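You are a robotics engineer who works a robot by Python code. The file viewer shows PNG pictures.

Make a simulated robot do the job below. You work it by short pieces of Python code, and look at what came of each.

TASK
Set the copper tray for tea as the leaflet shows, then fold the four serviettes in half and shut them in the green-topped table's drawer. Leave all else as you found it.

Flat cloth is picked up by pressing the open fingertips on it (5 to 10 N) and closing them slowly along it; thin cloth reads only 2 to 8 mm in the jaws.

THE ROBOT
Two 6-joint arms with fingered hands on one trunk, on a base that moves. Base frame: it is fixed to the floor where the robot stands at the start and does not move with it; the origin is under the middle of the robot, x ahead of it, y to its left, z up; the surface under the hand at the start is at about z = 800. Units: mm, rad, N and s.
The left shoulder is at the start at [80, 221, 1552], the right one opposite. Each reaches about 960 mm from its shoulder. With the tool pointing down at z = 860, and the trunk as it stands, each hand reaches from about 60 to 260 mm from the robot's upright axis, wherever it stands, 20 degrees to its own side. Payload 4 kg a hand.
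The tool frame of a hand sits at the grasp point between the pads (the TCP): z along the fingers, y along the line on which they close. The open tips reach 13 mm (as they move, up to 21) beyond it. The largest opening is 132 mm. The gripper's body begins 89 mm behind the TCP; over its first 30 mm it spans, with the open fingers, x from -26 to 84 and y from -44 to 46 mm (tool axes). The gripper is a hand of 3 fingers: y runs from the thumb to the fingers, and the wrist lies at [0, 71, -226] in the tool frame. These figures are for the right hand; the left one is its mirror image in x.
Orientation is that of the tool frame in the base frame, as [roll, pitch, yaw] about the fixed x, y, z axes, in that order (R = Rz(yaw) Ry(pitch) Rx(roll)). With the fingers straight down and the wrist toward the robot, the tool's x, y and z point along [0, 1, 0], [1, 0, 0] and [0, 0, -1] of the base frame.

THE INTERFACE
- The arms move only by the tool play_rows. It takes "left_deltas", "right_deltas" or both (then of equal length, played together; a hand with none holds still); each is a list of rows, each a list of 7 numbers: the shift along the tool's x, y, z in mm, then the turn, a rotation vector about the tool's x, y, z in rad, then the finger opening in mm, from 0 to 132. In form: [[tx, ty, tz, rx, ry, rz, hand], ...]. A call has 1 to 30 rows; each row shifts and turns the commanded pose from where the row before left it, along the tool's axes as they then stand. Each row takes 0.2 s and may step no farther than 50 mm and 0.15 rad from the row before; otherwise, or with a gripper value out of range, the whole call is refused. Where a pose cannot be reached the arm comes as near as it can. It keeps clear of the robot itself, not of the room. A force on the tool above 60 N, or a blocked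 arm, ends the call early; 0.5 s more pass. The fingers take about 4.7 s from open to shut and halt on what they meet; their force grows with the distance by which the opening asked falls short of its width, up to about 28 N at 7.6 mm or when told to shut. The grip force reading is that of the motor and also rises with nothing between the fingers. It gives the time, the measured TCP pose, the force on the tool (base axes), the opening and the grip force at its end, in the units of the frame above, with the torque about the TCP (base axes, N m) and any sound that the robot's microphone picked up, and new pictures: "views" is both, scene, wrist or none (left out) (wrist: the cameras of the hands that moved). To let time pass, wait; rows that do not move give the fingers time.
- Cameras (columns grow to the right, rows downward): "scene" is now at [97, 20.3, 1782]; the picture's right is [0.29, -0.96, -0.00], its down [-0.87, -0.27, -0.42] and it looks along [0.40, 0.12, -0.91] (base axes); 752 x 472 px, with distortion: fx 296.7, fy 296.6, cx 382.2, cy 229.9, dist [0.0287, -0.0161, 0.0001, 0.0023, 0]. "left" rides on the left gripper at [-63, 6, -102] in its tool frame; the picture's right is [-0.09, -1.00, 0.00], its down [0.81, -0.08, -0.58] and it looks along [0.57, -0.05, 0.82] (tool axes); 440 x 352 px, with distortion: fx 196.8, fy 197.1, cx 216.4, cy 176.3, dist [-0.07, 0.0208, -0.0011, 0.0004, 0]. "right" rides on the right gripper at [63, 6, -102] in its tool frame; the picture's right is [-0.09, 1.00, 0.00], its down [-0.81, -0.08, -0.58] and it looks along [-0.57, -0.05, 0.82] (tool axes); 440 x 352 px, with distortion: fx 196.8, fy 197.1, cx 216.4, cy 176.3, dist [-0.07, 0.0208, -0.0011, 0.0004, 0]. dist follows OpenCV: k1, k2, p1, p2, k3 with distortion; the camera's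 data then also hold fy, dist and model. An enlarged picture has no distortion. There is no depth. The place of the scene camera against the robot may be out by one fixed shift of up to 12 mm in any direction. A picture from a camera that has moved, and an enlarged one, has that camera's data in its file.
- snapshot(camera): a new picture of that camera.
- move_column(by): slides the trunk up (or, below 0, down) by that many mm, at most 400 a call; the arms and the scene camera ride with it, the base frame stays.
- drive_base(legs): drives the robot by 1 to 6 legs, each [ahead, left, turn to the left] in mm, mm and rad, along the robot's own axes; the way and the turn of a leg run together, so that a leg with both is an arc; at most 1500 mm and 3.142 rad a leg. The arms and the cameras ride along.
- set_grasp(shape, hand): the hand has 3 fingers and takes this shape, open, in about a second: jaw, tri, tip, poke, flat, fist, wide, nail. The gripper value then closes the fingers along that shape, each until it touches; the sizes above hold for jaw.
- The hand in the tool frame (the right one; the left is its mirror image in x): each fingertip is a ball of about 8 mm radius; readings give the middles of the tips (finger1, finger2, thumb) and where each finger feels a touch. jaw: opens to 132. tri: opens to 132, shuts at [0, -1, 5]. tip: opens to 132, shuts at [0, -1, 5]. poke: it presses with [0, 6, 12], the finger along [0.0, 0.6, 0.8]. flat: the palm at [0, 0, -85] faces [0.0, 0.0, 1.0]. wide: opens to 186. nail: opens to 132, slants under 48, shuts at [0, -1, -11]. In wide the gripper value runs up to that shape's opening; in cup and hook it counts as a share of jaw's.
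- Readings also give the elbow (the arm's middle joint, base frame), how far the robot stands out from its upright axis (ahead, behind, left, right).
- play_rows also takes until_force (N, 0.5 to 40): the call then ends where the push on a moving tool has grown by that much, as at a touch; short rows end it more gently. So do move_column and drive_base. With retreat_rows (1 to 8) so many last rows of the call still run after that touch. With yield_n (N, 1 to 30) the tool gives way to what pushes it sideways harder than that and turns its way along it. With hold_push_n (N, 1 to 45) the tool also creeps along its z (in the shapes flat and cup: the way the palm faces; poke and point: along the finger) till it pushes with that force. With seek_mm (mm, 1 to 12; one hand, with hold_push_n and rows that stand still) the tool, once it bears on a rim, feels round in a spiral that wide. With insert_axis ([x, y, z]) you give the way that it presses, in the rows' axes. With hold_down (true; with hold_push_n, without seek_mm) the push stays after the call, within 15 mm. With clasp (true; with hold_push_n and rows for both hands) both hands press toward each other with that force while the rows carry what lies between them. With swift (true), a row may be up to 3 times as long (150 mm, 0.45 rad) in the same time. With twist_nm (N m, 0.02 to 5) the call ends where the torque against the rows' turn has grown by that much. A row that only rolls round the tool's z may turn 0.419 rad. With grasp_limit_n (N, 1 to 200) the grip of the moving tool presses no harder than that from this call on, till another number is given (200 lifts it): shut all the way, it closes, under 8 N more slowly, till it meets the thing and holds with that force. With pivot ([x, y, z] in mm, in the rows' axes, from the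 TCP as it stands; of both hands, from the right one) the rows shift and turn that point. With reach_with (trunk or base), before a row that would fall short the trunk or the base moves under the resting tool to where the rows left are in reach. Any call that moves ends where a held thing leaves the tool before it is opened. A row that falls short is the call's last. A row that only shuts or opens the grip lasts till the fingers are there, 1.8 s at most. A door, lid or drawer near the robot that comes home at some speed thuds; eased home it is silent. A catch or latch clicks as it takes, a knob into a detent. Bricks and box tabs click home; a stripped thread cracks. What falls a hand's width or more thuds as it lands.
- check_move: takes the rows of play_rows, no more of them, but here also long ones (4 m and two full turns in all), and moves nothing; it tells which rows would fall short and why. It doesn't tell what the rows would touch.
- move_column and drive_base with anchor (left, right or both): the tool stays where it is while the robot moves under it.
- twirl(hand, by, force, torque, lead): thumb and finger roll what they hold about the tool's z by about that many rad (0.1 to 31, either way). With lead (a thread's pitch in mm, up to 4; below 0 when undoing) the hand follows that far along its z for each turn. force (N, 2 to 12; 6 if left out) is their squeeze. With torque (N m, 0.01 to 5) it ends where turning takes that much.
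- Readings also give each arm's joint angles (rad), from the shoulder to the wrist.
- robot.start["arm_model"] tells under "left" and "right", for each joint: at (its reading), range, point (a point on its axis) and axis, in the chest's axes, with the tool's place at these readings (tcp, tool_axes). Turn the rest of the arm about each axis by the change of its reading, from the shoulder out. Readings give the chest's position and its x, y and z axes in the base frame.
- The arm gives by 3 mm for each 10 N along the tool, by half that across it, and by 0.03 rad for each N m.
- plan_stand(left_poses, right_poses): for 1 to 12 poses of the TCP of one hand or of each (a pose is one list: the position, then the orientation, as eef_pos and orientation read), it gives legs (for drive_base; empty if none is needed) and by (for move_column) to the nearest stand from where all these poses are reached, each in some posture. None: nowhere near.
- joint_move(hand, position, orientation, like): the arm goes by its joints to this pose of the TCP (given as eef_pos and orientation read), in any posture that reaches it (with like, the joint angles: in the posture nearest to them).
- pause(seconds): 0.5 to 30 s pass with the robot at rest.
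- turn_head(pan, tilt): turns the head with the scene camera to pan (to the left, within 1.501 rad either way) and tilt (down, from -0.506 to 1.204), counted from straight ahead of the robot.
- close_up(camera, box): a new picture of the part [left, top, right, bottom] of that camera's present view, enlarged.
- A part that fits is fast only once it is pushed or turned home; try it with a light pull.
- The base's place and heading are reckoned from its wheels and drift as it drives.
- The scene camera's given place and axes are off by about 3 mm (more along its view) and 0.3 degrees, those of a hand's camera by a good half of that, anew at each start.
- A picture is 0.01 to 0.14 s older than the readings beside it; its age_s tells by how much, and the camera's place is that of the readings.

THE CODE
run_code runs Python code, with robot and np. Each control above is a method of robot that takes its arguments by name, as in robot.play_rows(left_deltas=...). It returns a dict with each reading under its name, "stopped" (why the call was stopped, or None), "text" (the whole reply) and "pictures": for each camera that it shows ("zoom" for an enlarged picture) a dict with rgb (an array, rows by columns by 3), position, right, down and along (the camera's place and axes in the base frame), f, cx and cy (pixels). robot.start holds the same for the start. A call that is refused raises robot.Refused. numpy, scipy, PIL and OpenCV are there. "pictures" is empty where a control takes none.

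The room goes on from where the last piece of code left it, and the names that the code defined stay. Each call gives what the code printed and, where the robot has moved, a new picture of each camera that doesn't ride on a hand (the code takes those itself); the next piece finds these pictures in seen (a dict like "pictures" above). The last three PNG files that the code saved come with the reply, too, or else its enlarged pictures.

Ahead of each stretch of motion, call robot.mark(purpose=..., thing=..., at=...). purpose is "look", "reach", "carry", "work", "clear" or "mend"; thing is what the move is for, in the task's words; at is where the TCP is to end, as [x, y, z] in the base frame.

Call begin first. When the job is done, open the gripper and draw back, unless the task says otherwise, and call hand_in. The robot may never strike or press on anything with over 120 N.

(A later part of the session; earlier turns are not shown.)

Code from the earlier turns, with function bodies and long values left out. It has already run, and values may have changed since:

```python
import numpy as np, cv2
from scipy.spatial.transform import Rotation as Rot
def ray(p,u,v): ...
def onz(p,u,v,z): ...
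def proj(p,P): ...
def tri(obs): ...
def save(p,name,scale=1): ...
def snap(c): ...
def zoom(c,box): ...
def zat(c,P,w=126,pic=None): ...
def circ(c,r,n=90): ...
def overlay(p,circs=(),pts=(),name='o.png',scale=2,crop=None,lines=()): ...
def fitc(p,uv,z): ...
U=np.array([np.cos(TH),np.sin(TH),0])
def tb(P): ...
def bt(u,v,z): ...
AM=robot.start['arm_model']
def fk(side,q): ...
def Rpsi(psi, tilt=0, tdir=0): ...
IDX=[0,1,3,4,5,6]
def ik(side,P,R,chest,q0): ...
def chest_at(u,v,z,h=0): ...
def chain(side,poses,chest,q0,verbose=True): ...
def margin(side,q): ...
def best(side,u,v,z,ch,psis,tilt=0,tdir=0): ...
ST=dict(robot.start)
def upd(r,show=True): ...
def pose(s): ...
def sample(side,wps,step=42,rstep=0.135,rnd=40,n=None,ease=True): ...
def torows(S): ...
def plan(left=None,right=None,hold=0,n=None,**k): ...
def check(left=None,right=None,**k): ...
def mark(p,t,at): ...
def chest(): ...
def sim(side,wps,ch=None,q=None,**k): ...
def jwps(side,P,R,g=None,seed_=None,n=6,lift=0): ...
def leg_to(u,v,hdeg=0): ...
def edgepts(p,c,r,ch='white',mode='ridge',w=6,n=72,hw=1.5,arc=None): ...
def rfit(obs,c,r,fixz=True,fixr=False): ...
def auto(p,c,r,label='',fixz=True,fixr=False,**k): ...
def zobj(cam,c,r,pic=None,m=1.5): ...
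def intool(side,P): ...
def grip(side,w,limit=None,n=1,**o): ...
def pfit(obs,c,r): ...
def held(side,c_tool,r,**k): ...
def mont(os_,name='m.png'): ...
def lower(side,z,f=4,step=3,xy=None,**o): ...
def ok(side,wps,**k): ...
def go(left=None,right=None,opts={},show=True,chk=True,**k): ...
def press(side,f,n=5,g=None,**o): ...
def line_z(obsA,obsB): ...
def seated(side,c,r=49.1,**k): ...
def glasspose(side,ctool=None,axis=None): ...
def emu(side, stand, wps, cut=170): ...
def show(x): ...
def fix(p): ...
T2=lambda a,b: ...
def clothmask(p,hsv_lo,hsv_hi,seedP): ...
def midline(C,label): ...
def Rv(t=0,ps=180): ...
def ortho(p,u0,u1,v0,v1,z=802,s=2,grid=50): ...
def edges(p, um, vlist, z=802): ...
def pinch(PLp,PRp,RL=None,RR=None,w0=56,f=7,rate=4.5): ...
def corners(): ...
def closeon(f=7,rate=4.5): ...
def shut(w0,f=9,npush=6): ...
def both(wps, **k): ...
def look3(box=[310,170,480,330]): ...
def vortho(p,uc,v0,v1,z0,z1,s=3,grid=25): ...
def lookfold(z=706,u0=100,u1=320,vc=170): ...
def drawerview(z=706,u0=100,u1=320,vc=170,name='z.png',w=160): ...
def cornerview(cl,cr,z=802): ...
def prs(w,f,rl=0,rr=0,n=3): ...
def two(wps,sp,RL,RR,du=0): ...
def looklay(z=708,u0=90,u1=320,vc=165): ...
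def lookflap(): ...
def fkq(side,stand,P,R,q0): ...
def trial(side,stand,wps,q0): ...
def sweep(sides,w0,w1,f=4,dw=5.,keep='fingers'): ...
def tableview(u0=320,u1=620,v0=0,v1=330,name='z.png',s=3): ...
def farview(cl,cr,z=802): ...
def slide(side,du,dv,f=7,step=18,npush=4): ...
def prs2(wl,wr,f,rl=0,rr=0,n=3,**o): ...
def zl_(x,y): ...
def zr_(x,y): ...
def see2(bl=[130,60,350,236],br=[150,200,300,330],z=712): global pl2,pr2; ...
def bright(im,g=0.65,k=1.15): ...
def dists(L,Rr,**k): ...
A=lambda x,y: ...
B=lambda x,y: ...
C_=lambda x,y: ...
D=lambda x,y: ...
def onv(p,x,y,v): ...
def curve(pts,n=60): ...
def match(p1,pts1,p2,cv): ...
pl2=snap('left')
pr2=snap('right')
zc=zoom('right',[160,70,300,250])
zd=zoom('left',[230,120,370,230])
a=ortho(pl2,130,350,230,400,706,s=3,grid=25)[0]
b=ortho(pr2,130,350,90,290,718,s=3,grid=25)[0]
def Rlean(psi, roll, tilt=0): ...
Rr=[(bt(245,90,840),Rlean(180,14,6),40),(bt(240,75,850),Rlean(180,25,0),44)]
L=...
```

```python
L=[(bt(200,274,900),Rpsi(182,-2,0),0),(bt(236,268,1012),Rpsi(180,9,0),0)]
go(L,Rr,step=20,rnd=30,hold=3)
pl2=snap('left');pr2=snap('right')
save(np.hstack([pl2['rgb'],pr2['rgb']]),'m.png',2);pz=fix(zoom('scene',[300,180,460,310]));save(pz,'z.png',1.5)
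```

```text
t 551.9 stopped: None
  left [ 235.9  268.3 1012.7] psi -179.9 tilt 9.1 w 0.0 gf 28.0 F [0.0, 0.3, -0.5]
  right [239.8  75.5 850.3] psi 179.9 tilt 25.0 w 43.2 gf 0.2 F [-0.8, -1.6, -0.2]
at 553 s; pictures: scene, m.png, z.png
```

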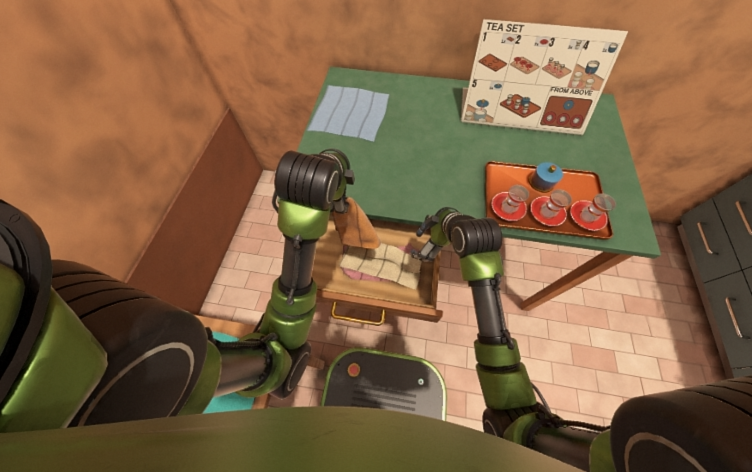

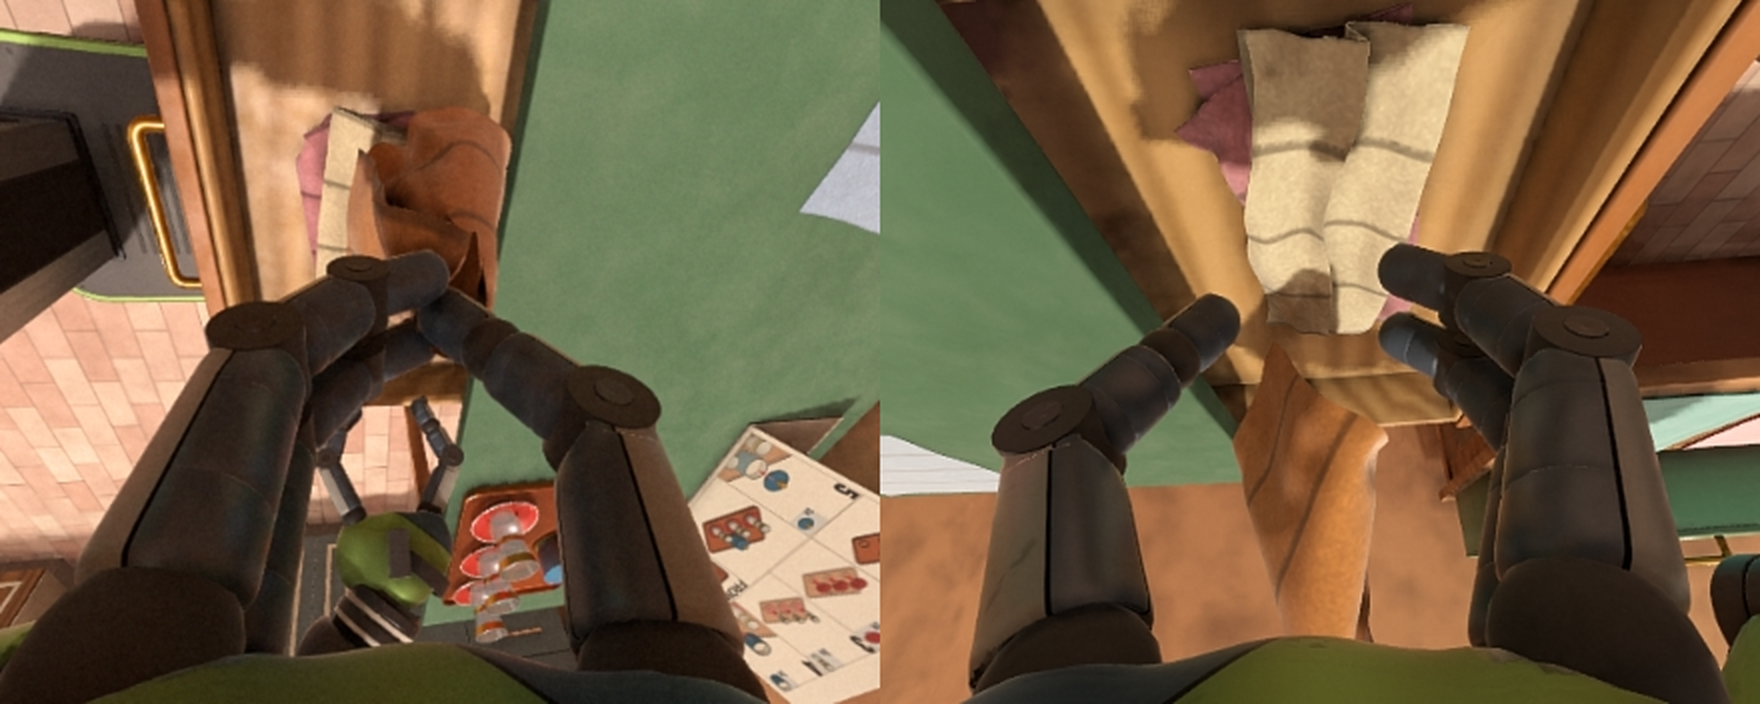

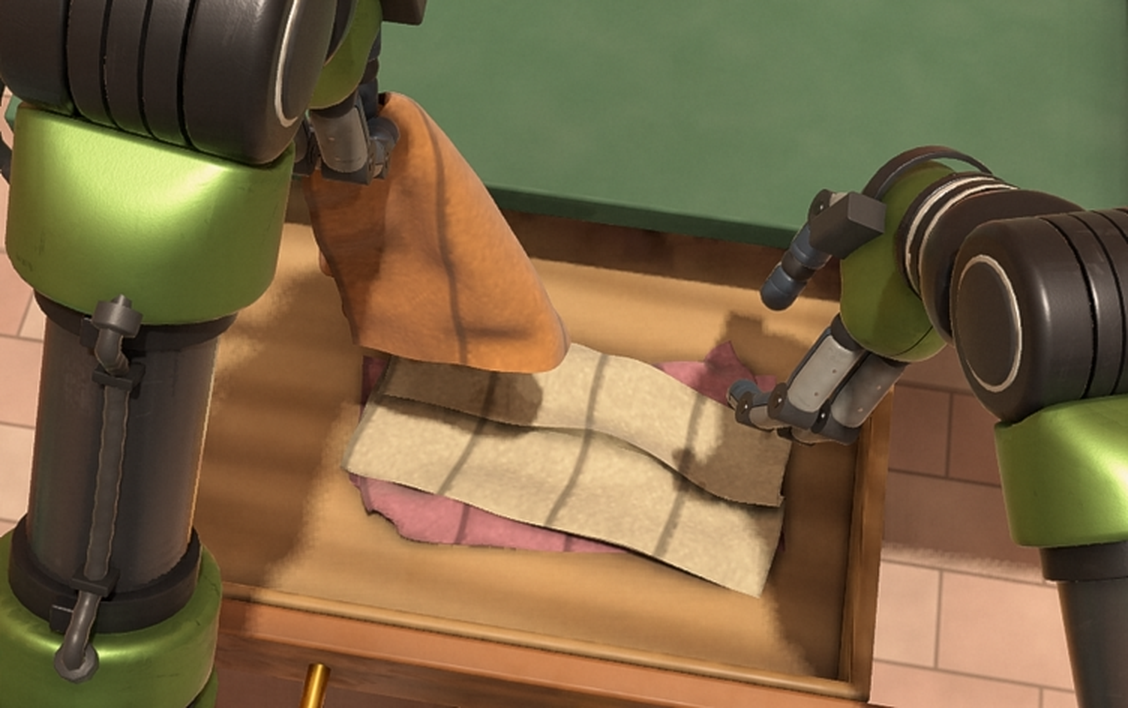

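```python
za=zoom('left',[155,40,275,165]);zb=zoom('right',[150,160,280,325]);zs=fix(zoom('scene',[325,185,395,260]))
save(bright(za['rgb'],0.65,1.15),'m.png',2.6);save(bright(zb['rgb'],0.8,1.05),'o.png',2.6);save(zs,'z.png',1.5)
```

```text
at 554 s; pictures: m.png, o.png, z.png
```

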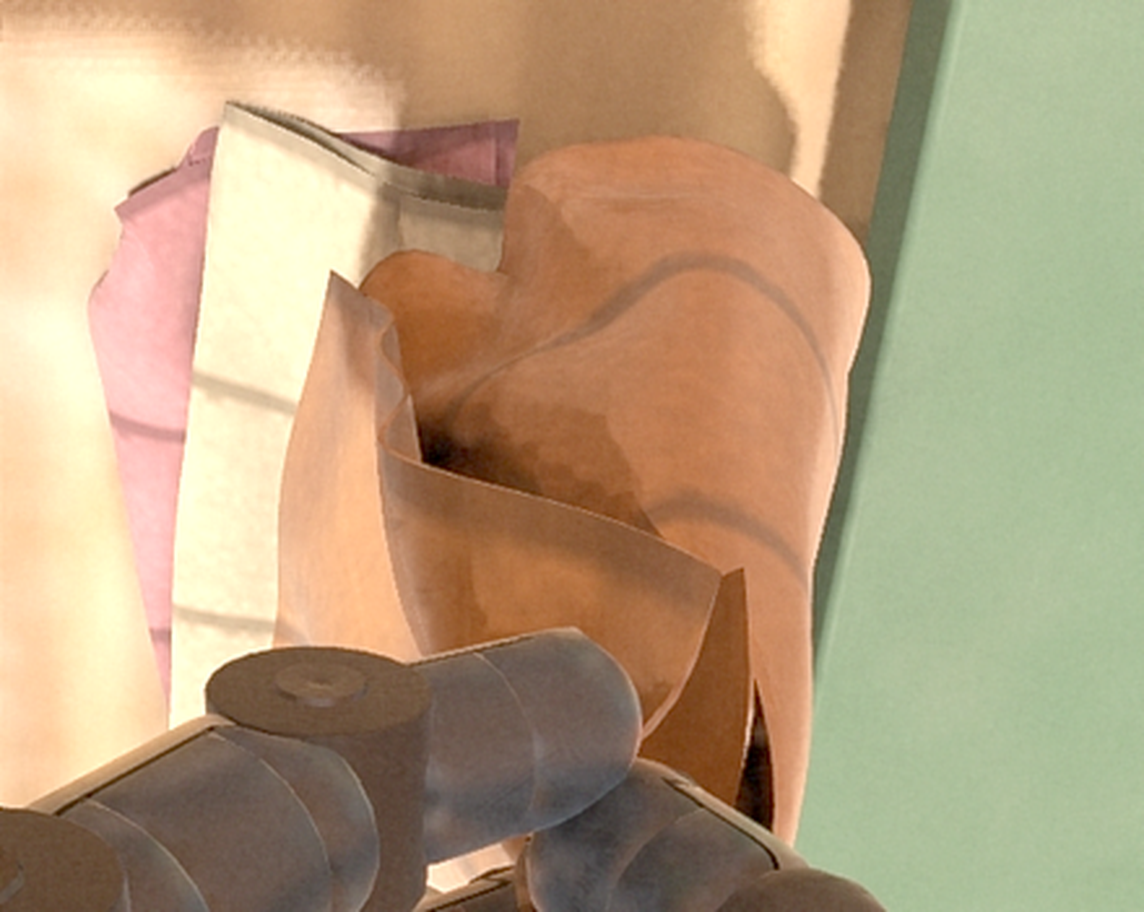

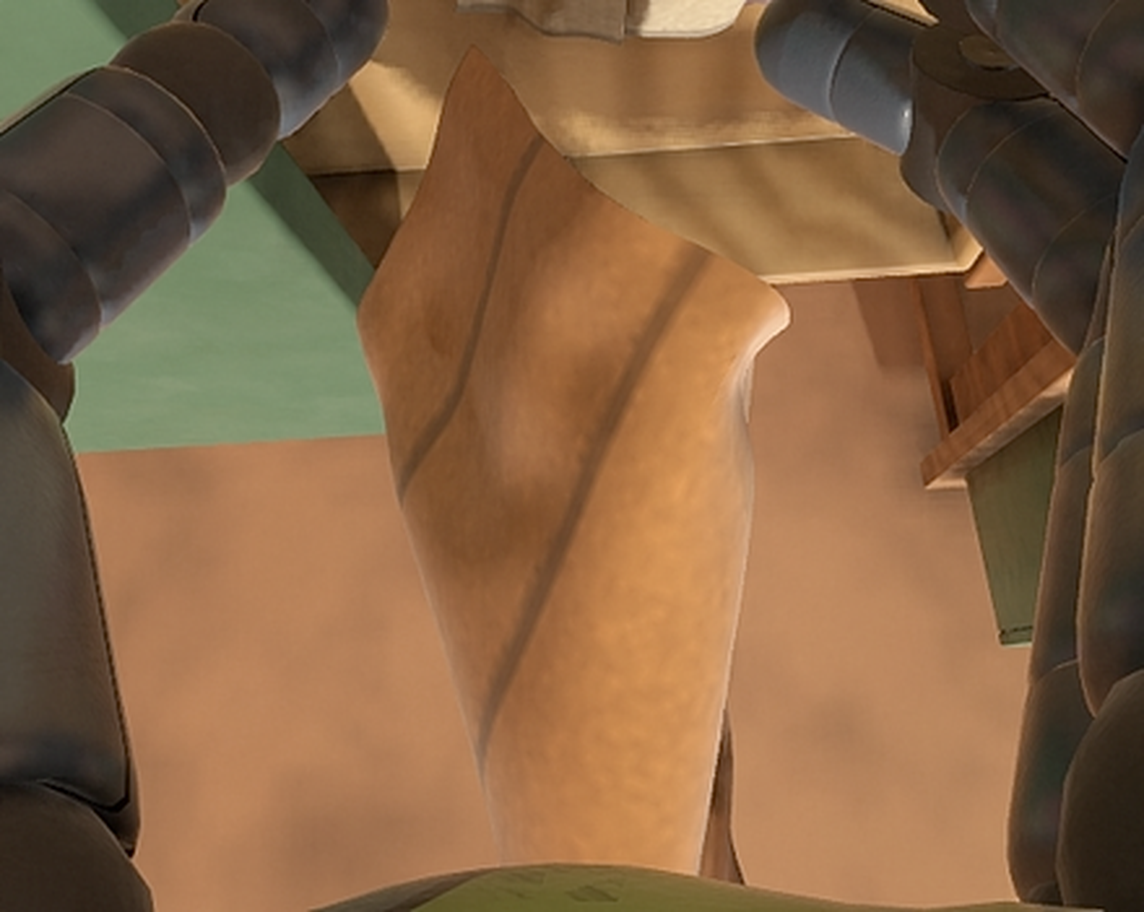

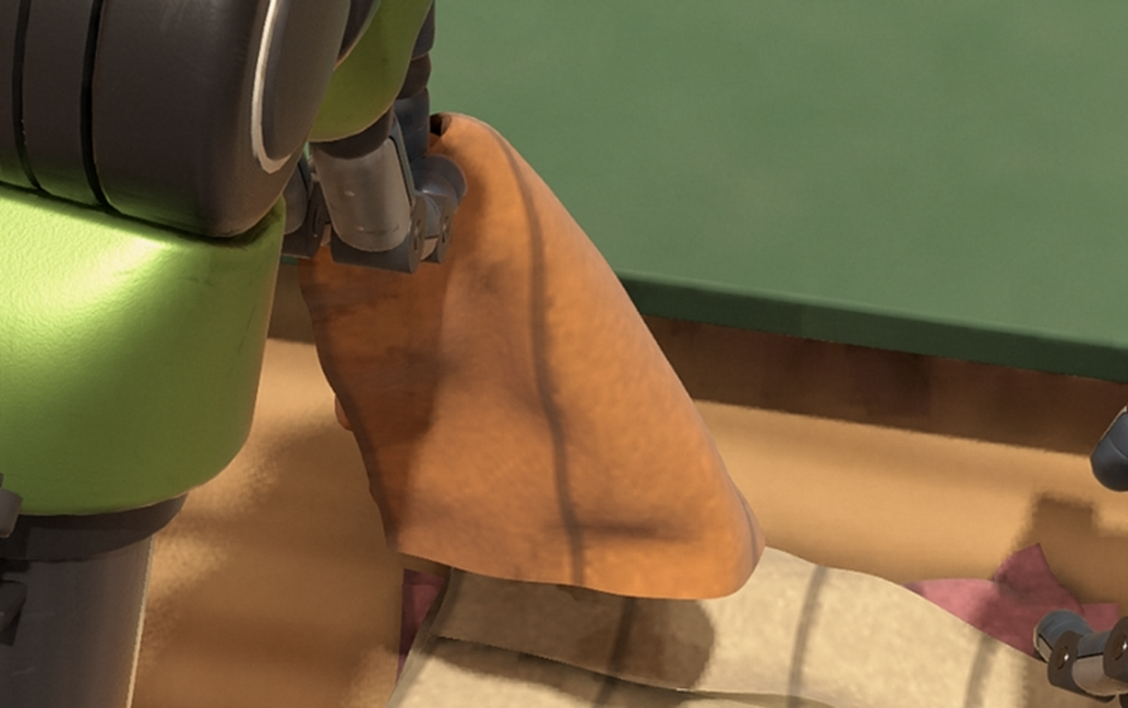

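```python
BL=tri([(za,330/2.6,270/2.6),(zs,400/1.5,553/1.5)]);print('BL',tb(BL[0]),BL[1])
print('stripe1 bottom');X=tri([(zs,578/1.5,585/1.5),(za,277/2.6,640/2.6)]);print(tb(X[0]),X[1])
o,d=ray(zb,470/2.6,45/2.6);print([tb(o+d*t) for t in (280,300,320,340)])
print('bulge');X=tri([(zs,738/1.5,592/1.5),(zb,790/2.6,318/2.6)]);print(tb(X[0]),X[1])
print(ST['left_joint angles'],ST['right_joint angles'])
for psi,t,u,v in ((270,9,270,260),(300,9,270,260),(315,9,270,260),(300,20,280,260),(315,20,280,260)):
    print(psi,t,ok('left',[(bt(u,v,1015),Rpsi((180+psi)/2,t,0),0),(bt(u,v,1015),Rpsi(psi,t,0),0)])[:150])
```

```text
BL [215.4 289.6 820. ] [0.5, 0.5]
stripe1 bottom
[202.9 229.2 847. ] [1.5, 1.5]
[array([276.9, 207.2, 767.7]), array([280. , 223.8, 757. ]), array([283.1, 240.4, 746.3]), array([286.2, 257. , 735.6])]
bulge
[205.1 183.8 853.5] [1.3, 1.3]
[-0.227, -0.003, 0.0, 2.496, -0.171, -1.646, -3.009] [-0.295, -0.143, 0.0, 2.065, 0.131, -1.127, -2.686]
270 9 left hand would fall short: row 9, 10, 11, 12 (row 9: joint 5 at its end (1 is at the shoulder); short by 1.0 mm and 0.105 rad; the last pose is in re
300 9 left hand would fall short: row 9, 10, 11, 12, 13, 14, 15, 16 (row 9: joint 5 at its end (1 is at the shoulder); short by 1.0 mm and 0.105 rad; no cle
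315 9 left hand would fall short: row 9, 10, 11, 12, 13, 14, 15, 16, 17, 18 (row 9: joint 5 at its end (1 is at the shoulder); short by 2.0 mm and 0.105 rad
300 20 left hand would fall short: row 11, 12, 13, 14, 15, 16 (row 11: joint 5 at its end (1 is at the shoulder); short by 1.0 mm and 0.087 rad; no clear pos
315 20 left hand would fall short: row 11, 12, 13, 14, 15, 16, 17, 18 (row 11: joint 5 at its end (1 is at the shoulder); short by 1.0 mm and 0.087 rad; no c
at 554 s; pictures: scene
```

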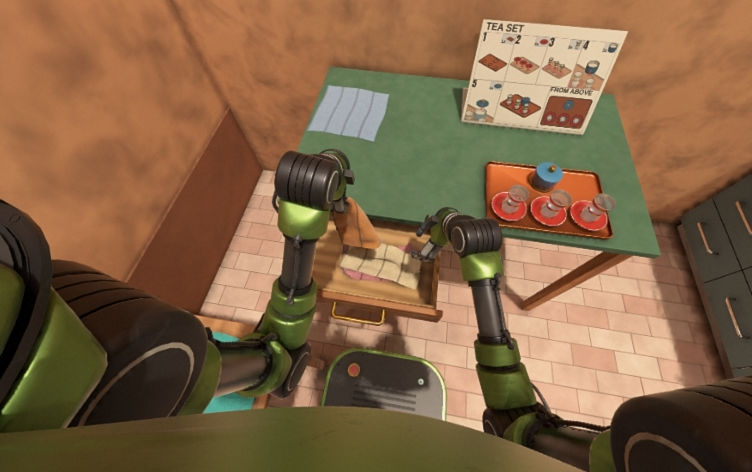

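```python
print(AM['left']['range'],AM['right']['range'])
ql=np.array(ST['left_joint angles']);qr=np.array(ST['right_joint angles'])
def tr(side,P,R,cz,q0,n=6):
    P0,R0=pose(side);rv=Rot.from_matrix(R0.T@R).as_rotvec();q=np.array(q0,float);w=0
    for s in np.linspace(0,1,n+1)[1:]:
        q,e,pts=ik(side,P0+(P-P0)*s,R0@Rot.from_rotvec(rv*s).as_matrix(),chest_at(-215,104,cz),q);w=max(w,e)
    return 'e%.0f/%.0f m%.2f %s elbow %s'%(e,w,margin(side,q),np.array2string(q[IDX],precision=2),tb(pts[3]).round())
for cz in (1350,1450):
    for psi in (270,300):
        for t in (10,30):
            print('L',cz,psi,t,tr('left',bt(280,250,1015),Rpsi(psi,t,0),cz,ql))
for cz in (1350,1450):
    for psi in (90,120,135):
        for t in (45,60):
            print('R',cz,psi,t,tr('right',bt(250,215,835),Rpsi(psi,t,psi-90),cz,qr))
```

```text
[[-1.8675, 1.8675], [-1.15192, 2.16421], [0.0, 0.0], [0.03491, 2.56563], [-2.86234, 2.86234], [-2.00713, 2.00713], [-3.00197, 3.00197]] [[-1.8675, 1.8675], [-1.15192, 2.16421], [0.0, 0.0], [0.03491, 2.56563], [-2.86234, 2.86234], [-2.00713, 2.00713], [-3.00197, 3.00197]]
L 1350 270 10 e52/52 m0.00 [-0.37  0.17  2.2  -0.92 -2.01 -1.79] elbow [-45. 288. 987.]
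L 1350 270 30 e4/4 m0.00 [-0.44  0.1   2.3  -0.97 -2.01 -1.56] elbow [-70. 292. 981.]
L 1350 300 10 e110/110 m0.00 [-0.31  0.05  2.24 -0.76 -2.01 -1.28] elbow [-83. 307. 978.]
L 1350 300 30 e58/58 m0.00 [-0.36 -0.01  2.33 -0.75 -2.01 -1.04] elbow [-104.  312.  975.]
L 1450 270 10 e15/15 m0.00 [-0.36  0.12  2.   -0.82 -2.01 -1.58] elbow [ -62.  296. 1083.]
L 1450 270 30 e0/0 m0.17 [-0.44 -0.04  2.13 -0.88 -1.84 -1.29] elbow [-118.  315. 1074.]
L 1450 300 10 e72/72 m0.00 [-0.29  0.03  2.03 -0.64 -2.01 -1.1 ] elbow [ -90.  310. 1077.]
L 1450 300 30 e21/21 m0.00 [-0.37 -0.03  2.12 -0.68 -2.01 -0.87] elbow [-112.  314. 1075.]
R 1350 90 45 e0/0 m0.08 [-1.06  0.22  1.46 -1.   -1.93 -0.47] elbow [-79. -14. 993.]
R 1350 90 60 e0/0 m0.14 [-1.13  0.18  1.38 -1.15 -1.87 -0.22] elbow [-93. -23. 988.]
R 1350 120 45 e0/0 m0.55 [-0.97 -0.    1.74 -0.96 -1.45 -0.85] elbow [-117.  -87.  975.]
R 1350 120 60 e0/0 m0.71 [-1.02 -0.09  1.69 -1.15 -1.3  -0.51] elbow [-135. -113.  973.]
R 1350 135 45 e0/0 m0.74 [-0.88 -0.08  1.82 -0.84 -1.18 -1.08] elbow [-133. -112.  973.]
R 1350 135 60 e0/0 m0.76 [-0.89 -0.17  1.78 -1.05 -0.95 -0.7 ] elbow [-155. -139.  974.]
R 1450 90 45 e0/0 m0.25 [-1.06  0.27  1.11 -0.93 -1.75 -0.21] elbow [ -71.    0. 1099.]
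R 1450 90 60 e0/0 m0.29 [-1.13  0.27  0.95 -1.08 -1.72  0.09] elbow [ -78.    7. 1100.]
R 1450 120 45 e0/0 m0.58 [-0.97  0.02  1.42 -1.01 -1.29 -0.6 ] elbow [-112.  -80. 1076.]
R 1450 120 60 e0/0 m0.54 [-1.02 -0.03  1.33 -1.24 -1.19 -0.21] elbow [-123.  -94. 1074.]
R 1450 135 45 e0/0 m0.63 [-0.88 -0.06  1.5  -0.96 -1.   -0.82] elbow [-127. -105. 1074.]
R 1450 135 60 e0/0 m0.59 [-0.89 -0.11  1.42 -1.27 -0.83 -0.35] elbow [-141. -121. 1073.]
at 554 s; pictures: none, as the robot has not moved
```

```python
for cz in (1480,1520):
    for psi,t in ((265,15),(275,20),(285,25)):
        print('L',cz,psi,t,tr('left',bt(285,245,1025),Rpsi(psi,t,0),cz,ql))
    for psi,t in ((90,55),(100,55)):
        print('R',cz,psi,t,tr('right',bt(265,225,850),Rpsi(psi,t,psi-90),cz,qr))
    print('R up',tr('right',bt(265,120,1085),Rpsi(180),cz,qr))
    print('L grab',tr('left',bt(265,175,860),Rlean(180,-55),cz,ql))
```

```text
L 1480 265 15 e0/0 m0.07 [-0.39  0.09  1.98 -0.83 -1.94 -1.53] elbow [ -73.  297. 1110.]
L 1480 275 20 e0/0 m0.02 [-0.4   0.07  2.   -0.82 -1.99 -1.33] elbow [ -79.  299. 1109.]
L 1480 285 25 e3/3 m0.00 [-0.4   0.04  2.02 -0.78 -2.01 -1.13] elbow [ -90.  304. 1107.]
R 1480 90 55 e0/0 m0.30 [-1.09  0.35  0.85 -1.03 -1.67  0.05] elbow [ -62.   27. 1141.]
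R 1480 100 55 e0/0 m0.39 [-1.07  0.23  1.02 -1.1  -1.53 -0.08] elbow [ -80.  -12. 1123.]
R up e0/0 m0.33 [-0.62  0.22  2.03 -0.38 -1.65 -2.67] elbow [ -40.  -48. 1123.]
L grab e45/45 m0.00 [-0.01 -0.12  1.58  0.76 -0.78 -3.  ] elbow [-146.  324. 1104.]
L 1520 265 15 e0/0 m0.15 [-0.4   0.05  1.9  -0.8  -1.86 -1.44] elbow [ -85.  302. 1148.]
L 1520 275 20 e0/0 m0.10 [-0.4   0.03  1.92 -0.79 -1.91 -1.24] elbow [ -91.  304. 1147.]
L 1520 285 25 e0/0 m0.07 [-0.4   0.01  1.93 -0.75 -1.94 -1.04] elbow [ -99.  307. 1146.]
R 1520 90 55 e0/0 m0.11 [-1.09  0.49  0.47 -1.02 -1.54  0.25] elbow [ -41.   67. 1207.]
R 1520 100 55 e0/0 m0.26 [-1.07  0.31  0.77 -1.11 -1.46  0.07] elbow [ -66.   14. 1175.]
R up e0/0 m0.37 [-0.62  0.17  1.97 -0.38 -1.55 -2.63] elbow [ -56.  -59. 1157.]
L grab e55/55 m0.00 [-0.04 -0.11  1.48  0.74 -0.68 -3.  ] elbow [-140.  324. 1144.]
at 554 s; pictures: none, as the robot has not moved
```

```python
save(snap('scene'),'a.png',2)
save(np.hstack([snap('left')['rgb'],snap('right')['rgb']]),'m.png',2)
save(zoom('scene',[290,170,480,340]),'z.png',1.5)
```

```text
at 554 s; pictures: a.png, m.png, z.png
```

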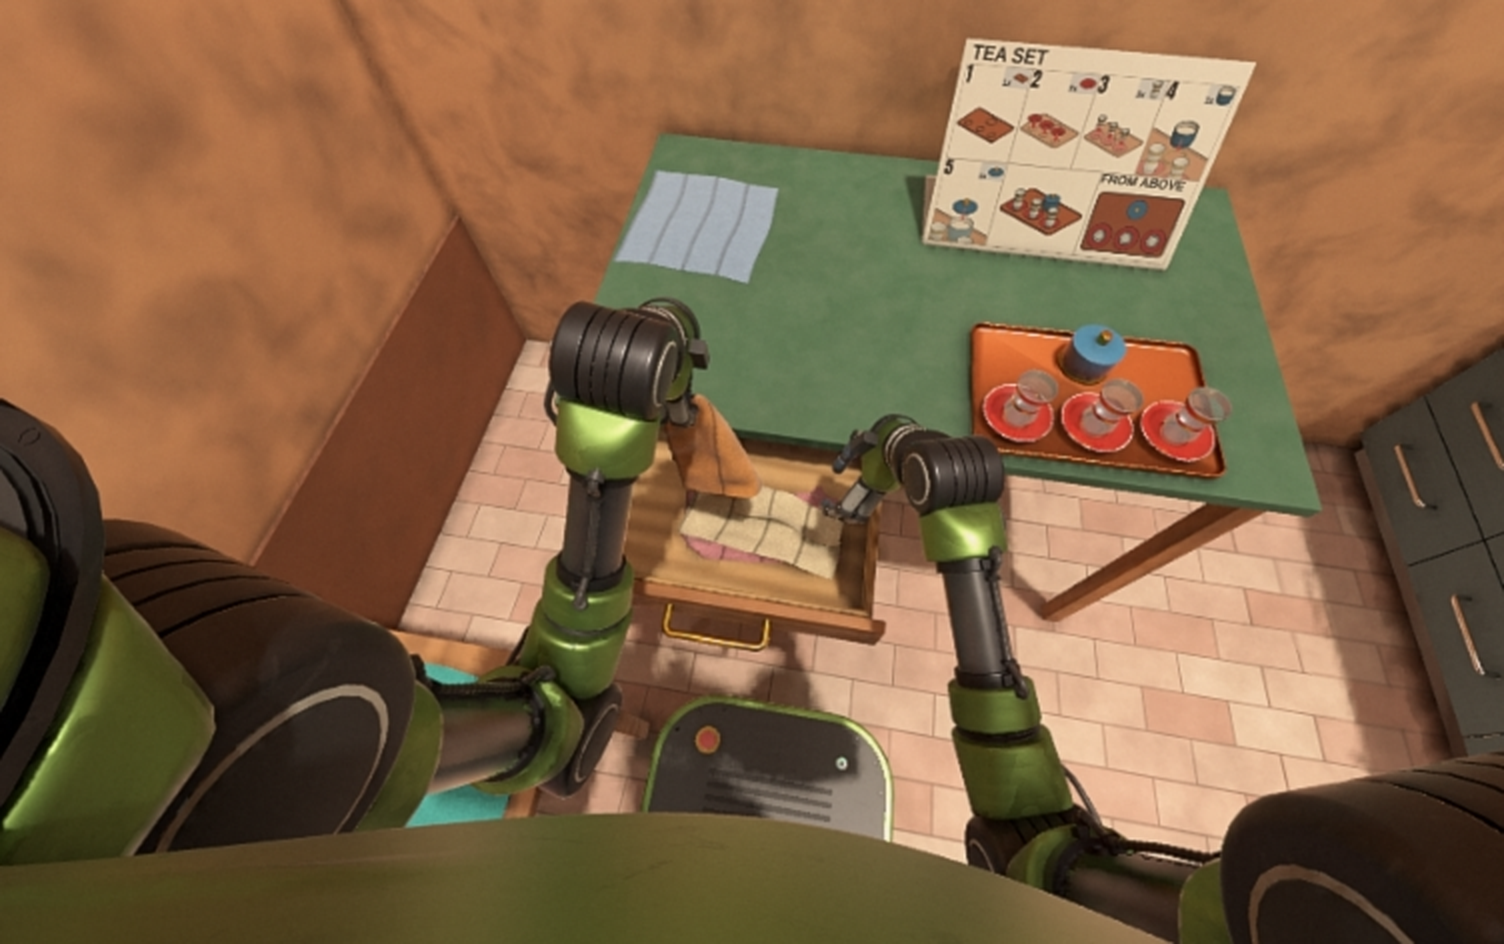

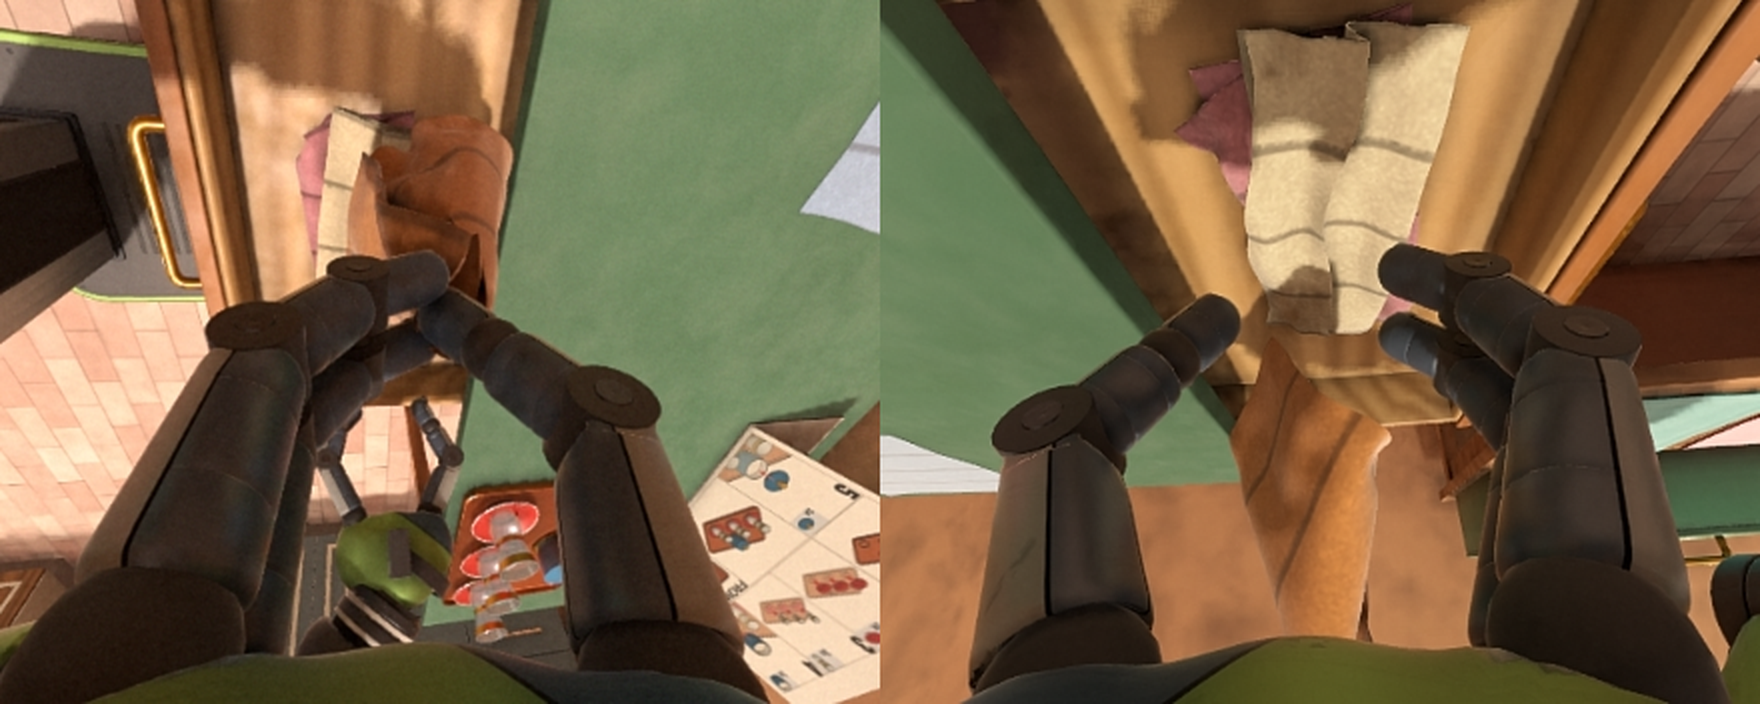

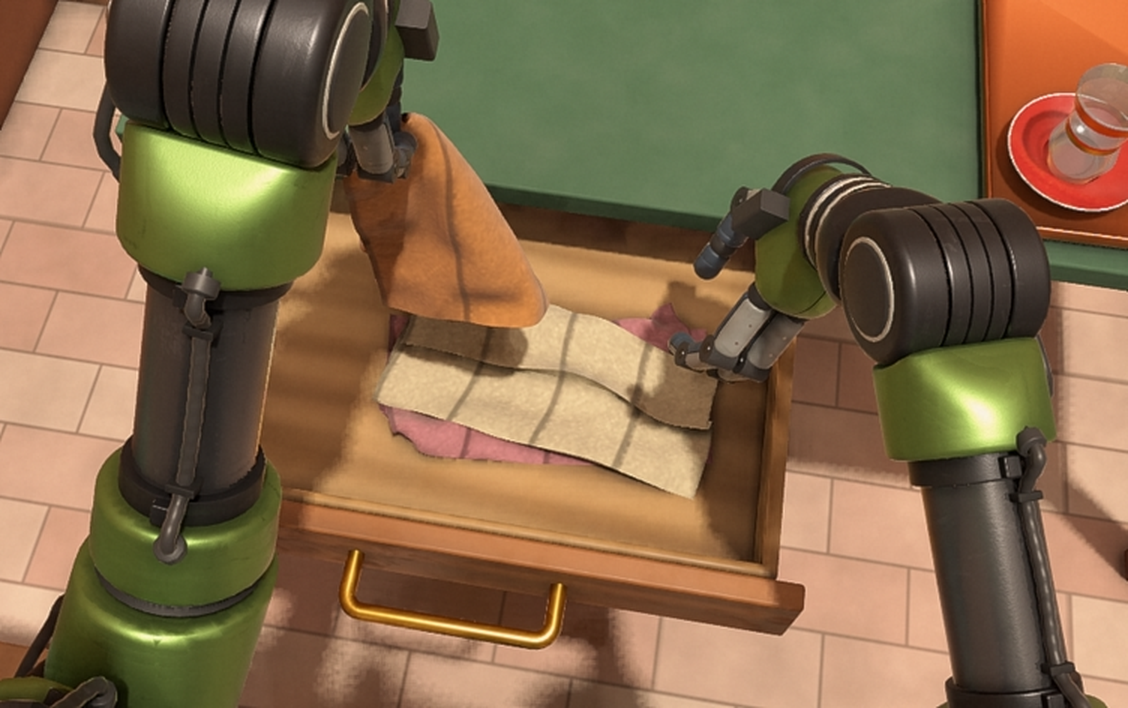

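```python
z=zoom('left',[160,45,270,165]);save(bright(z['rgb'],0.55,1.1),'z.png',2)
print(ST.keys())
print(ST['left_joints'] if 'left_joints' in ST else None)
am=robot.start['arm_model']
print(am['left'])
```

```text
dict_keys(['stopped', 'text', 't', 'left_eef_pos', 'left_orientation', 'left_force', 'left_wrist_torque', 'left_width', 'left_grip_force', 'left_shape', 'left_fingertips', 'left_joint angles', 'left_elbow', 'right_eef_pos', 'right_orientation', 'right_force', 'right_wrist_torque', 'right_width', 'right_grip_force', 'right_shape', 'right_fingertips', 'right_joint angles', 'right_elbow', 'trunk travel left (down, up)', 'robot x, y, heading', 'stands out', 'chest position', 'chest axes', 'head pan, tilt', 'pictures', 'arm_model', "left joints allow a turn about the tool's z of", "right joints allow a turn about the tool's z of", 'left_mean force', 'right_mean force', 'right_touch', 'right hand out of reach, approached as far as the arm can', 'stopped in row 4 (right hand)', 'stopped in row 5 (right hand)', 'stopped in row 6 (right hand)', 'left_touch', 'stopped in row 7 (left hand)', 'stopped in row 7 (right hand)', 'stopped in row 1 (right hand)', 'stopped in row 15 (right hand)', 'stopped in row 8 (right hand)', 'stopped in row 1 (left hand)', 'stopped in row 2 (right hand)'])
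None
{'at': [0.15586, 0.33179, 0.0, 0.96813, -0.10647, -1.9902, -0.16476], 'range': [[-1.8675, 1.8675], [-1.15192, 2.16421], [0.0, 0.0], [0.03491, 2.56563], [-2.86234, 2.86234], [-2.00713, 2.00713], [-3.00197, 3.00197]], 'point': [[76.1, 219.9, 104.0], [76.3, 220.0, 0.4], [112.8, 225.7, -105.8], [233.2, 244.7, -341.4], [327.6, 259.5, -407.0], [549.1, 294.3, -468.6], [504.2, 294.2, -522.4]], 'axis': [[-0.0024, -0.0005, 1.0], [0.1552, -0.9879, -0.0002], [0.0, 0.0, 0.0], [0.1552, -0.9879, -0.0002], [-0.9525, -0.1497, 0.2651], [0.1265, -0.9866, -0.1027], [0.6408, 0.0022, 0.7677]], 'slides': [False, False, False, False, False, False, False], 'tcp': [478.9, 293.7, -694.4], 'tool_axes': [[-0.0005, 1.0, -0.0025], [1.0, 0.0005, 0.0025], [0.0025, -0.0025, -1.0]]}
at 554 s; pictures: z.png
```

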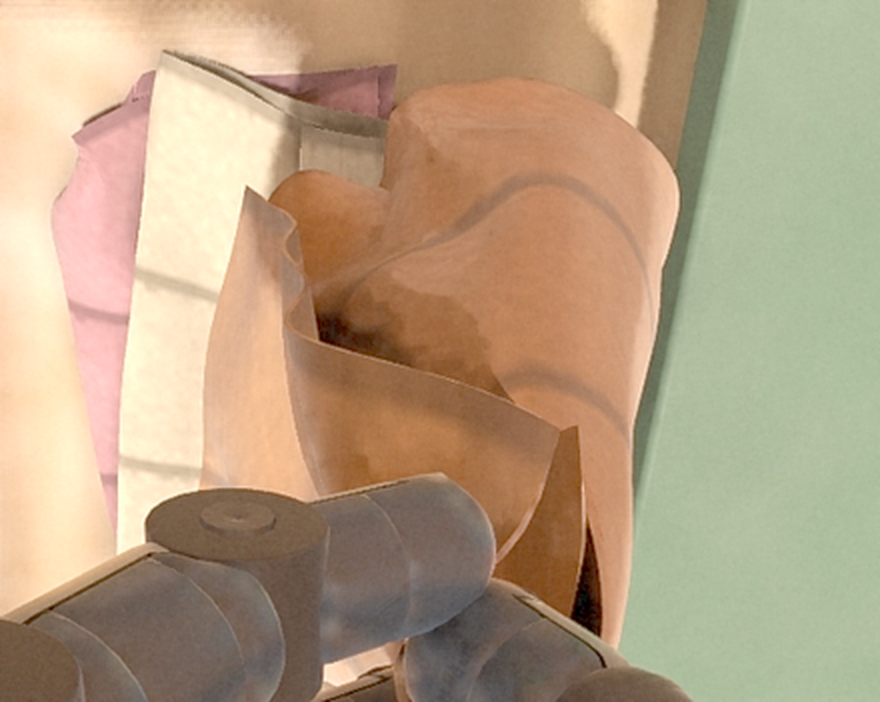

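```python
qL=np.array(ST['left_joint angles']);qR=np.array(ST['right_joint angles']);print(qL,qR,ST['chest position'],tb(ST['chest position']),ST['trunk travel left (down, up)'])
def seq(side,poses,cz,q0,stand=(-215,104),start=None,n=5):
    q=np.array(q0,float);P0,R0=start if start is not None else pose(side)
    for P,R in poses:
        rv=Rot.from_matrix(R0.T@R).as_rotvec();w=0;mm=9
        for s in np.linspace(0,1,n+1)[1:]:
            q,e,pts=ik(side,P0+(P-P0)*s,R0@Rot.from_rotvec(rv*s).as_matrix(),chest_at(stand[0],stand[1],cz,*(stand[2:])),q);w=max(w,e);mm=min(mm,margin(side,q))
        print('  ',side,tb(P).round(),'e%.0f/%.0f m%.2f/%.2f'%(e,w,margin(side,q),mm),np.array2string(q[IDX],precision=2),'elbow',tb(pts[3]).round())
        P0,R0=P,R
    return q
for cz in (1420,1500,1570):
    print(cz)
    seq('left',[(bt(270,245,1030),Rpsi(225,15,0)),(bt(270,235,1030),Rpsi(270,20,0)),(bt(270,235,1030),Rpsi(315,30,0)),(bt(270,235,1030),Rpsi(360,35,0))],cz,qL)
    seq('right',[(bt(190,150,880),Rpsi(135,35,20)),(bt(210,210,850),Rpsi(90,60,0)),(bt(245,210,840),Rpsi(90,75,0)),(bt(245,210,840),Rpsi(90,90,0)),(bt(230,120,1000),Rpsi(130,45,20)),(bt(240,60,1085),Rpsi(180,15,0))],cz,qR)
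```

```text
[-0.2 -0.   0.   2.5 -0.2 -1.6 -3. ] [-0.3 -0.1  0.   2.1  0.1 -1.1 -2.7] [-193.8, 142.1, 1350.3] [-215.3  106.7 1350.3] [-603.0, 237.0]
1420
   left [ 270.  245. 1030.] e0/0 m0.31/0.20 [-0.4   0.01  2.26 -0.73 -1.66 -2.18] elbow [-101.  308. 1046.]
   left [ 270.  235. 1030.] e15/15 m0.00/0.00 [-0.44  0.07  2.17 -0.9  -2.01 -1.52] elbow [ -80.  297. 1049.]
   left [ 270.  235. 1030.] e59/59 m0.00/0.00 [-0.36 -0.09  2.26 -0.54 -2.01 -0.63] elbow [-134.  323. 1044.]
   left [ 270.  235. 1030.] e56/65 m0.00/0.00 [-0.27 -0.13  2.3   0.01 -2.01  0.27] elbow [-147.  327. 1044.]
   right [190. 150. 880.] e0/0 m0.52/0.52 [-1.04 -0.17  1.86 -1.06 -1.49 -1.12] elbow [-151. -139. 1044.]
   right [210. 210. 850.] e0/0 m0.14/0.14 [-1.21  0.15  1.25 -1.09 -1.87 -0.04] elbow [-104.  -29. 1056.]
   right [245. 210. 840.] e0/0 m0.23/0.16 [-1.18  0.25  0.91 -1.25 -1.78  0.3 ] elbow [ -88.    3. 1067.]
   right [245. 210. 840.] e0/0 m-0.02/-0.02 [-1.2   0.53  0.21 -1.33 -1.79  0.85] elbow [ -56.   90. 1117.]
   right [ 230.  120. 1000.] e212/212 m-0.11/-0.11 [-1.1   0.84  0.03 -1.34 -2.01 -0.19] elbow [   0.  154. 1199.]
   right [ 240.   60. 1085.] e257/259 m-0.11/-0.11 [-0.68  1.26  0.03 -0.76 -1.6  -2.3 ] elbow [ 148.  114. 1343.]
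1500
   left [ 270.  245. 1030.] e0/0 m0.46/0.29 [-0.4  -0.1   2.1  -0.74 -1.47 -2.01] elbow [-136.  323. 1124.]
   left [ 270.  235. 1030.] e0/0 m0.07/0.07 [-0.45  0.01  2.01 -0.83 -1.93 -1.34] elbow [ -99.  305. 1126.]
   left [ 270.  235. 1030.] e28/28 m0.00/0.00 [-0.37 -0.07  2.07 -0.5  -2.01 -0.53] elbow [-127.  320. 1124.]
   left [ 270.  235. 1030.] e22/32 m0.00/0.00 [-0.26 -0.1   2.11  0.02 -2.01  0.27] elbow [-136.  324. 1124.]
   right [190. 150. 880.] e0/0 m0.63/0.63 [-1.04 -0.15  1.6  -1.09 -1.38 -0.91] elbow [-146. -132. 1124.]
   right [210. 210. 850.] e0/0 m0.28/0.28 [-1.21  0.27  0.84 -1.03 -1.73  0.23] elbow [ -89.   11. 1149.]
   right [245. 210. 840.] e13/13 m-0.02/-0.02 [-1.17  0.52  0.21 -1.2  -1.58  0.7 ] elbow [ -53.   84. 1194.]
   right [245. 210. 840.] e43/43 m-0.02/-0.02 [-1.18  0.47  0.21 -1.31 -1.61  0.86] elbow [ -61.   72. 1184.]
   right [ 230.  120. 1000.] e175/175 m-0.11/-0.11 [-1.13  0.69  0.03 -1.36 -1.9   0.03] elbow [ -23.  126. 1237.]
   right [ 240.   60. 1085.] e238/238 m-0.11/-0.11 [-0.74  1.1   0.03 -0.89 -1.49 -2.09] elbow [ 122.  119. 1366.]
1570
   left [ 270.  245. 1030.] e0/0 m0.63/0.37 [-0.41 -0.14  1.94 -0.76 -1.31 -1.87] elbow [-151.  330. 1194.]
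   left [ 270.  235. 1030.] e0/0 m0.21/0.21 [-0.45 -0.03  1.85 -0.79 -1.79 -1.19] elbow [-114.  313. 1194.]
   left [ 270.  235. 1030.] e0/0 m0.01/0.01 [-0.39 -0.03  1.87 -0.47 -2.   -0.43] elbow [-113.  314. 1194.]
   left [ 270.  235. 1030.] e0/2 m0.06/0.00 [-0.26 -0.08  1.94  0.03 -1.95  0.27] elbow [-129.  322. 1194.]
   right [190. 150. 880.] e0/0 m0.54/0.54 [-1.04 -0.08  1.32 -1.14 -1.28 -0.72] elbow [-134. -111. 1193.]
   right [210. 210. 850.] e15/15 m-0.02/-0.02 [-1.19  0.51  0.21 -1.02 -1.46  0.54] elbow [ -59.   83. 1261.]
   right [245. 210. 840.] e52/52 m-0.02/-0.02 [-1.14  0.47  0.21 -1.2  -1.41  0.69] elbow [ -54.   67. 1253.]
   right [245. 210. 840.] e82/82 m-0.02/-0.02 [-1.16  0.43  0.21 -1.3  -1.45  0.85] elbow [ -62.   58. 1245.]
   right [ 230.  120. 1000.] e139/139 m-0.11/-0.11 [-1.12  0.59  0.03 -1.4  -1.73  0.16] elbow [ -34.  100. 1281.]
   right [ 240.   60. 1085.] e216/216 m-0.11/-0.11 [-0.79  0.97  0.03 -1.03 -1.39 -1.86] elbow [  94.  117. 1389.]
at 554 s; pictures: none, as the robot has not moved
```

```python
for cz in (1450,1500,1550):
    print(cz)
    seq('left',[(bt(225,265,1015),Rpsi(225,15,0)),(bt(215,255,1015),Rpsi(270,22,0)),(bt(205,245,1015),Rpsi(315,42,0)),(bt(200,240,1015),Rpsi(360,45,0)),(bt(200,260,1050),Rpsi(360,55,0)),(bt(230,280,900),Rpsi(360,45,0))],cz,qL)
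    seq('right',[(bt(235,100,850),Rlean(180,45)),(bt(235,170,835),Rlean(180,60)),(bt(235,225,825),Rlean(180,65)),(bt(235,225,825),Rlean(165,75)),(bt(235,120,1000),Rlean(180,30,5)),(bt(240,60,1085),Rpsi(180,10,0))],cz,qR)
```

```text
1450
   left [ 225.  265. 1015.] e0/0 m0.26/0.23 [-0.4  -0.19  2.3  -0.73 -1.55 -2.09] elbow [-169.  337. 1075.]
   left [ 215.  255. 1015.] e0/0 m0.01/0.01 [-0.48 -0.12  2.25 -0.88 -2.   -1.39] elbow [-144.  327. 1074.]
   left [ 205.  245. 1015.] e12/13 m0.00/0.00 [-0.5  -0.28  2.34 -0.57 -2.01 -0.38] elbow [-198.  357. 1080.]
   left [ 200.  240. 1015.] e3/14 m0.00/0.00 [-0.35 -0.3   2.4  -0.03 -2.01  0.34] elbow [-207.  350. 1081.]
   left [ 200.  260. 1050.] e0/0 m0.05/0.00 [-0.32 -0.39  2.51 -0.08 -1.88  0.28] elbow [-239.  358. 1089.]
   left [230. 280. 900.] e0/0 m0.33/0.13 [-0.17 -0.32  2.08 -0.01 -1.67  0.17] elbow [-218.  338. 1082.]
   right [235. 100. 850.] e1/1 m0.00/0.00 [-0.19 -0.18  1.67  0.69 -0.69 -3.  ] elbow [-168. -123. 1074.]
   right [235. 170. 835.] e18/18 m0.00/0.00 [-0.34 -0.13  1.49  0.93 -0.47 -3.  ] elbow [-148. -121. 1073.]
   right [235. 225. 825.] e22/22 m0.00/0.00 [-0.48 -0.07  1.36  1.02 -0.31 -3.  ] elbow [-126. -111. 1074.]
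   right [235. 225. 825.] e14/21 m0.00/0.00 [-0.42 -0.03  1.25  1.3  -0.38 -3.  ] elbow [-115. -107. 1074.]
   right [ 235.  120. 1000.] e0/0 m0.41/0.19 [-0.43 -0.14  2.16  0.03 -1.11 -2.5 ] elbow [-150. -123. 1073.]
   right [ 240.   60. 1085.] e0/0 m0.25/0.25 [-0.58  0.05  2.32 -0.43 -1.58 -2.75] elbow [ -91.  -87. 1078.]
1500
   left [ 225.  265. 1015.] e0/0 m0.37/0.29 [-0.4  -0.24  2.19 -0.74 -1.42 -1.98] elbow [-186.  345. 1127.]
   left [ 215.  255. 1015.] e0/0 m0.11/0.11 [-0.48 -0.17  2.15 -0.83 -1.9  -1.26] elbow [-161.  337. 1124.]
   left [ 205.  245. 1015.] e0/0 m0.05/0.04 [-0.51 -0.29  2.22 -0.55 -1.96 -0.3 ] elbow [-199.  359. 1130.]
   left [ 200.  240. 1015.] e0/0 m0.14/0.04 [-0.35 -0.34  2.28 -0.03 -1.87  0.34] elbow [-221.  355. 1134.]
   left [ 200.  260. 1050.] e0/0 m0.17/0.17 [-0.32 -0.45  2.4  -0.08 -1.7   0.3 ] elbow [-259.  364. 1146.]
   left [230. 280. 900.] e0/0 m0.48/0.25 [-0.17 -0.32  1.93 -0.01 -1.53  0.17] elbow [-218.  338. 1132.]
   right [235. 100. 850.] e13/13 m0.00/0.00 [-0.23 -0.16  1.53  0.67 -0.57 -3.  ] elbow [-158. -122. 1124.]
   right [235. 170. 835.] e32/32 m0.00/0.00 [-0.38 -0.09  1.35  0.91 -0.36 -3.  ] elbow [-135. -117. 1123.]
   right [235. 225. 825.] e38/38 m0.00/0.00 [-0.51 -0.02  1.22  1.01 -0.22 -3.  ] elbow [-112. -103. 1124.]
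   right [235. 225. 825.] e33/37 m0.00/0.00 [-0.45  0.01  1.11  1.28 -0.32 -3.  ] elbow [-100.  -99. 1126.]
   right [ 235.  120. 1000.] e0/7 m0.50/0.00 [-0.43 -0.17  2.04  0.04 -0.96 -2.5 ] elbow [-163. -129. 1124.]
   right [ 240.   60. 1085.] e0/0 m0.33/0.33 [-0.58 -0.04  2.24 -0.44 -1.43 -2.68] elbow [-118. -105. 1124.]
1550
   left [ 225.  265. 1015.] e0/0 m0.50/0.34 [-0.4  -0.27  2.07 -0.76 -1.31 -1.87] elbow [-196.  349. 1179.]
   left [ 215.  255. 1015.] e0/0 m0.22/0.22 [-0.48 -0.2   2.02 -0.8  -1.79 -1.15] elbow [-172.  342. 1175.]
   left [ 205.  245. 1015.] e0/0 m0.18/0.16 [-0.51 -0.31  2.09 -0.52 -1.83 -0.21] elbow [-207.  363. 1182.]
   left [ 200.  240. 1015.] e0/0 m0.30/0.18 [-0.35 -0.37  2.16 -0.03 -1.71  0.35] elbow [-230.  358. 1186.]
   left [ 200.  260. 1050.] e0/0 m0.30/0.30 [-0.32 -0.48  2.27 -0.08 -1.54  0.31] elbow [-269.  368. 1199.]
   left [230. 280. 900.] e0/0 m0.62/0.39 [-0.17 -0.3   1.77 -0.01 -1.39  0.17] elbow [-211.  337. 1181.]
   right [235. 100. 850.] e24/24 m0.00/0.00 [-0.27 -0.11  1.36  0.66 -0.44 -3.  ] elbow [-143. -119. 1173.]
   right [235. 170. 835.] e47/47 m0.00/0.00 [-0.42 -0.05  1.19  0.89 -0.25 -3.  ] elbow [-119. -109. 1174.]
   right [235. 225. 825.] e55/55 m0.00/0.00 [-0.55  0.03  1.06  1.   -0.12 -3.  ] elbow [ -95.  -91. 1177.]
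   right [235. 225. 825.] e53/55 m0.00/0.00 [-0.48  0.07  0.96  1.26 -0.24 -3.  ] elbow [ -82.  -89. 1179.]
   right [ 235.  120. 1000.] e0/25 m0.49/0.00 [-0.43 -0.19  1.91  0.04 -0.81 -2.51] elbow [-168. -131. 1175.]
   right [ 240.   60. 1085.] e0/0 m0.40/0.40 [-0.58 -0.1   2.14 -0.45 -1.29 -2.61] elbow [-137. -117. 1173.]
at 554 s; pictures: none, as the robot has not moved
```

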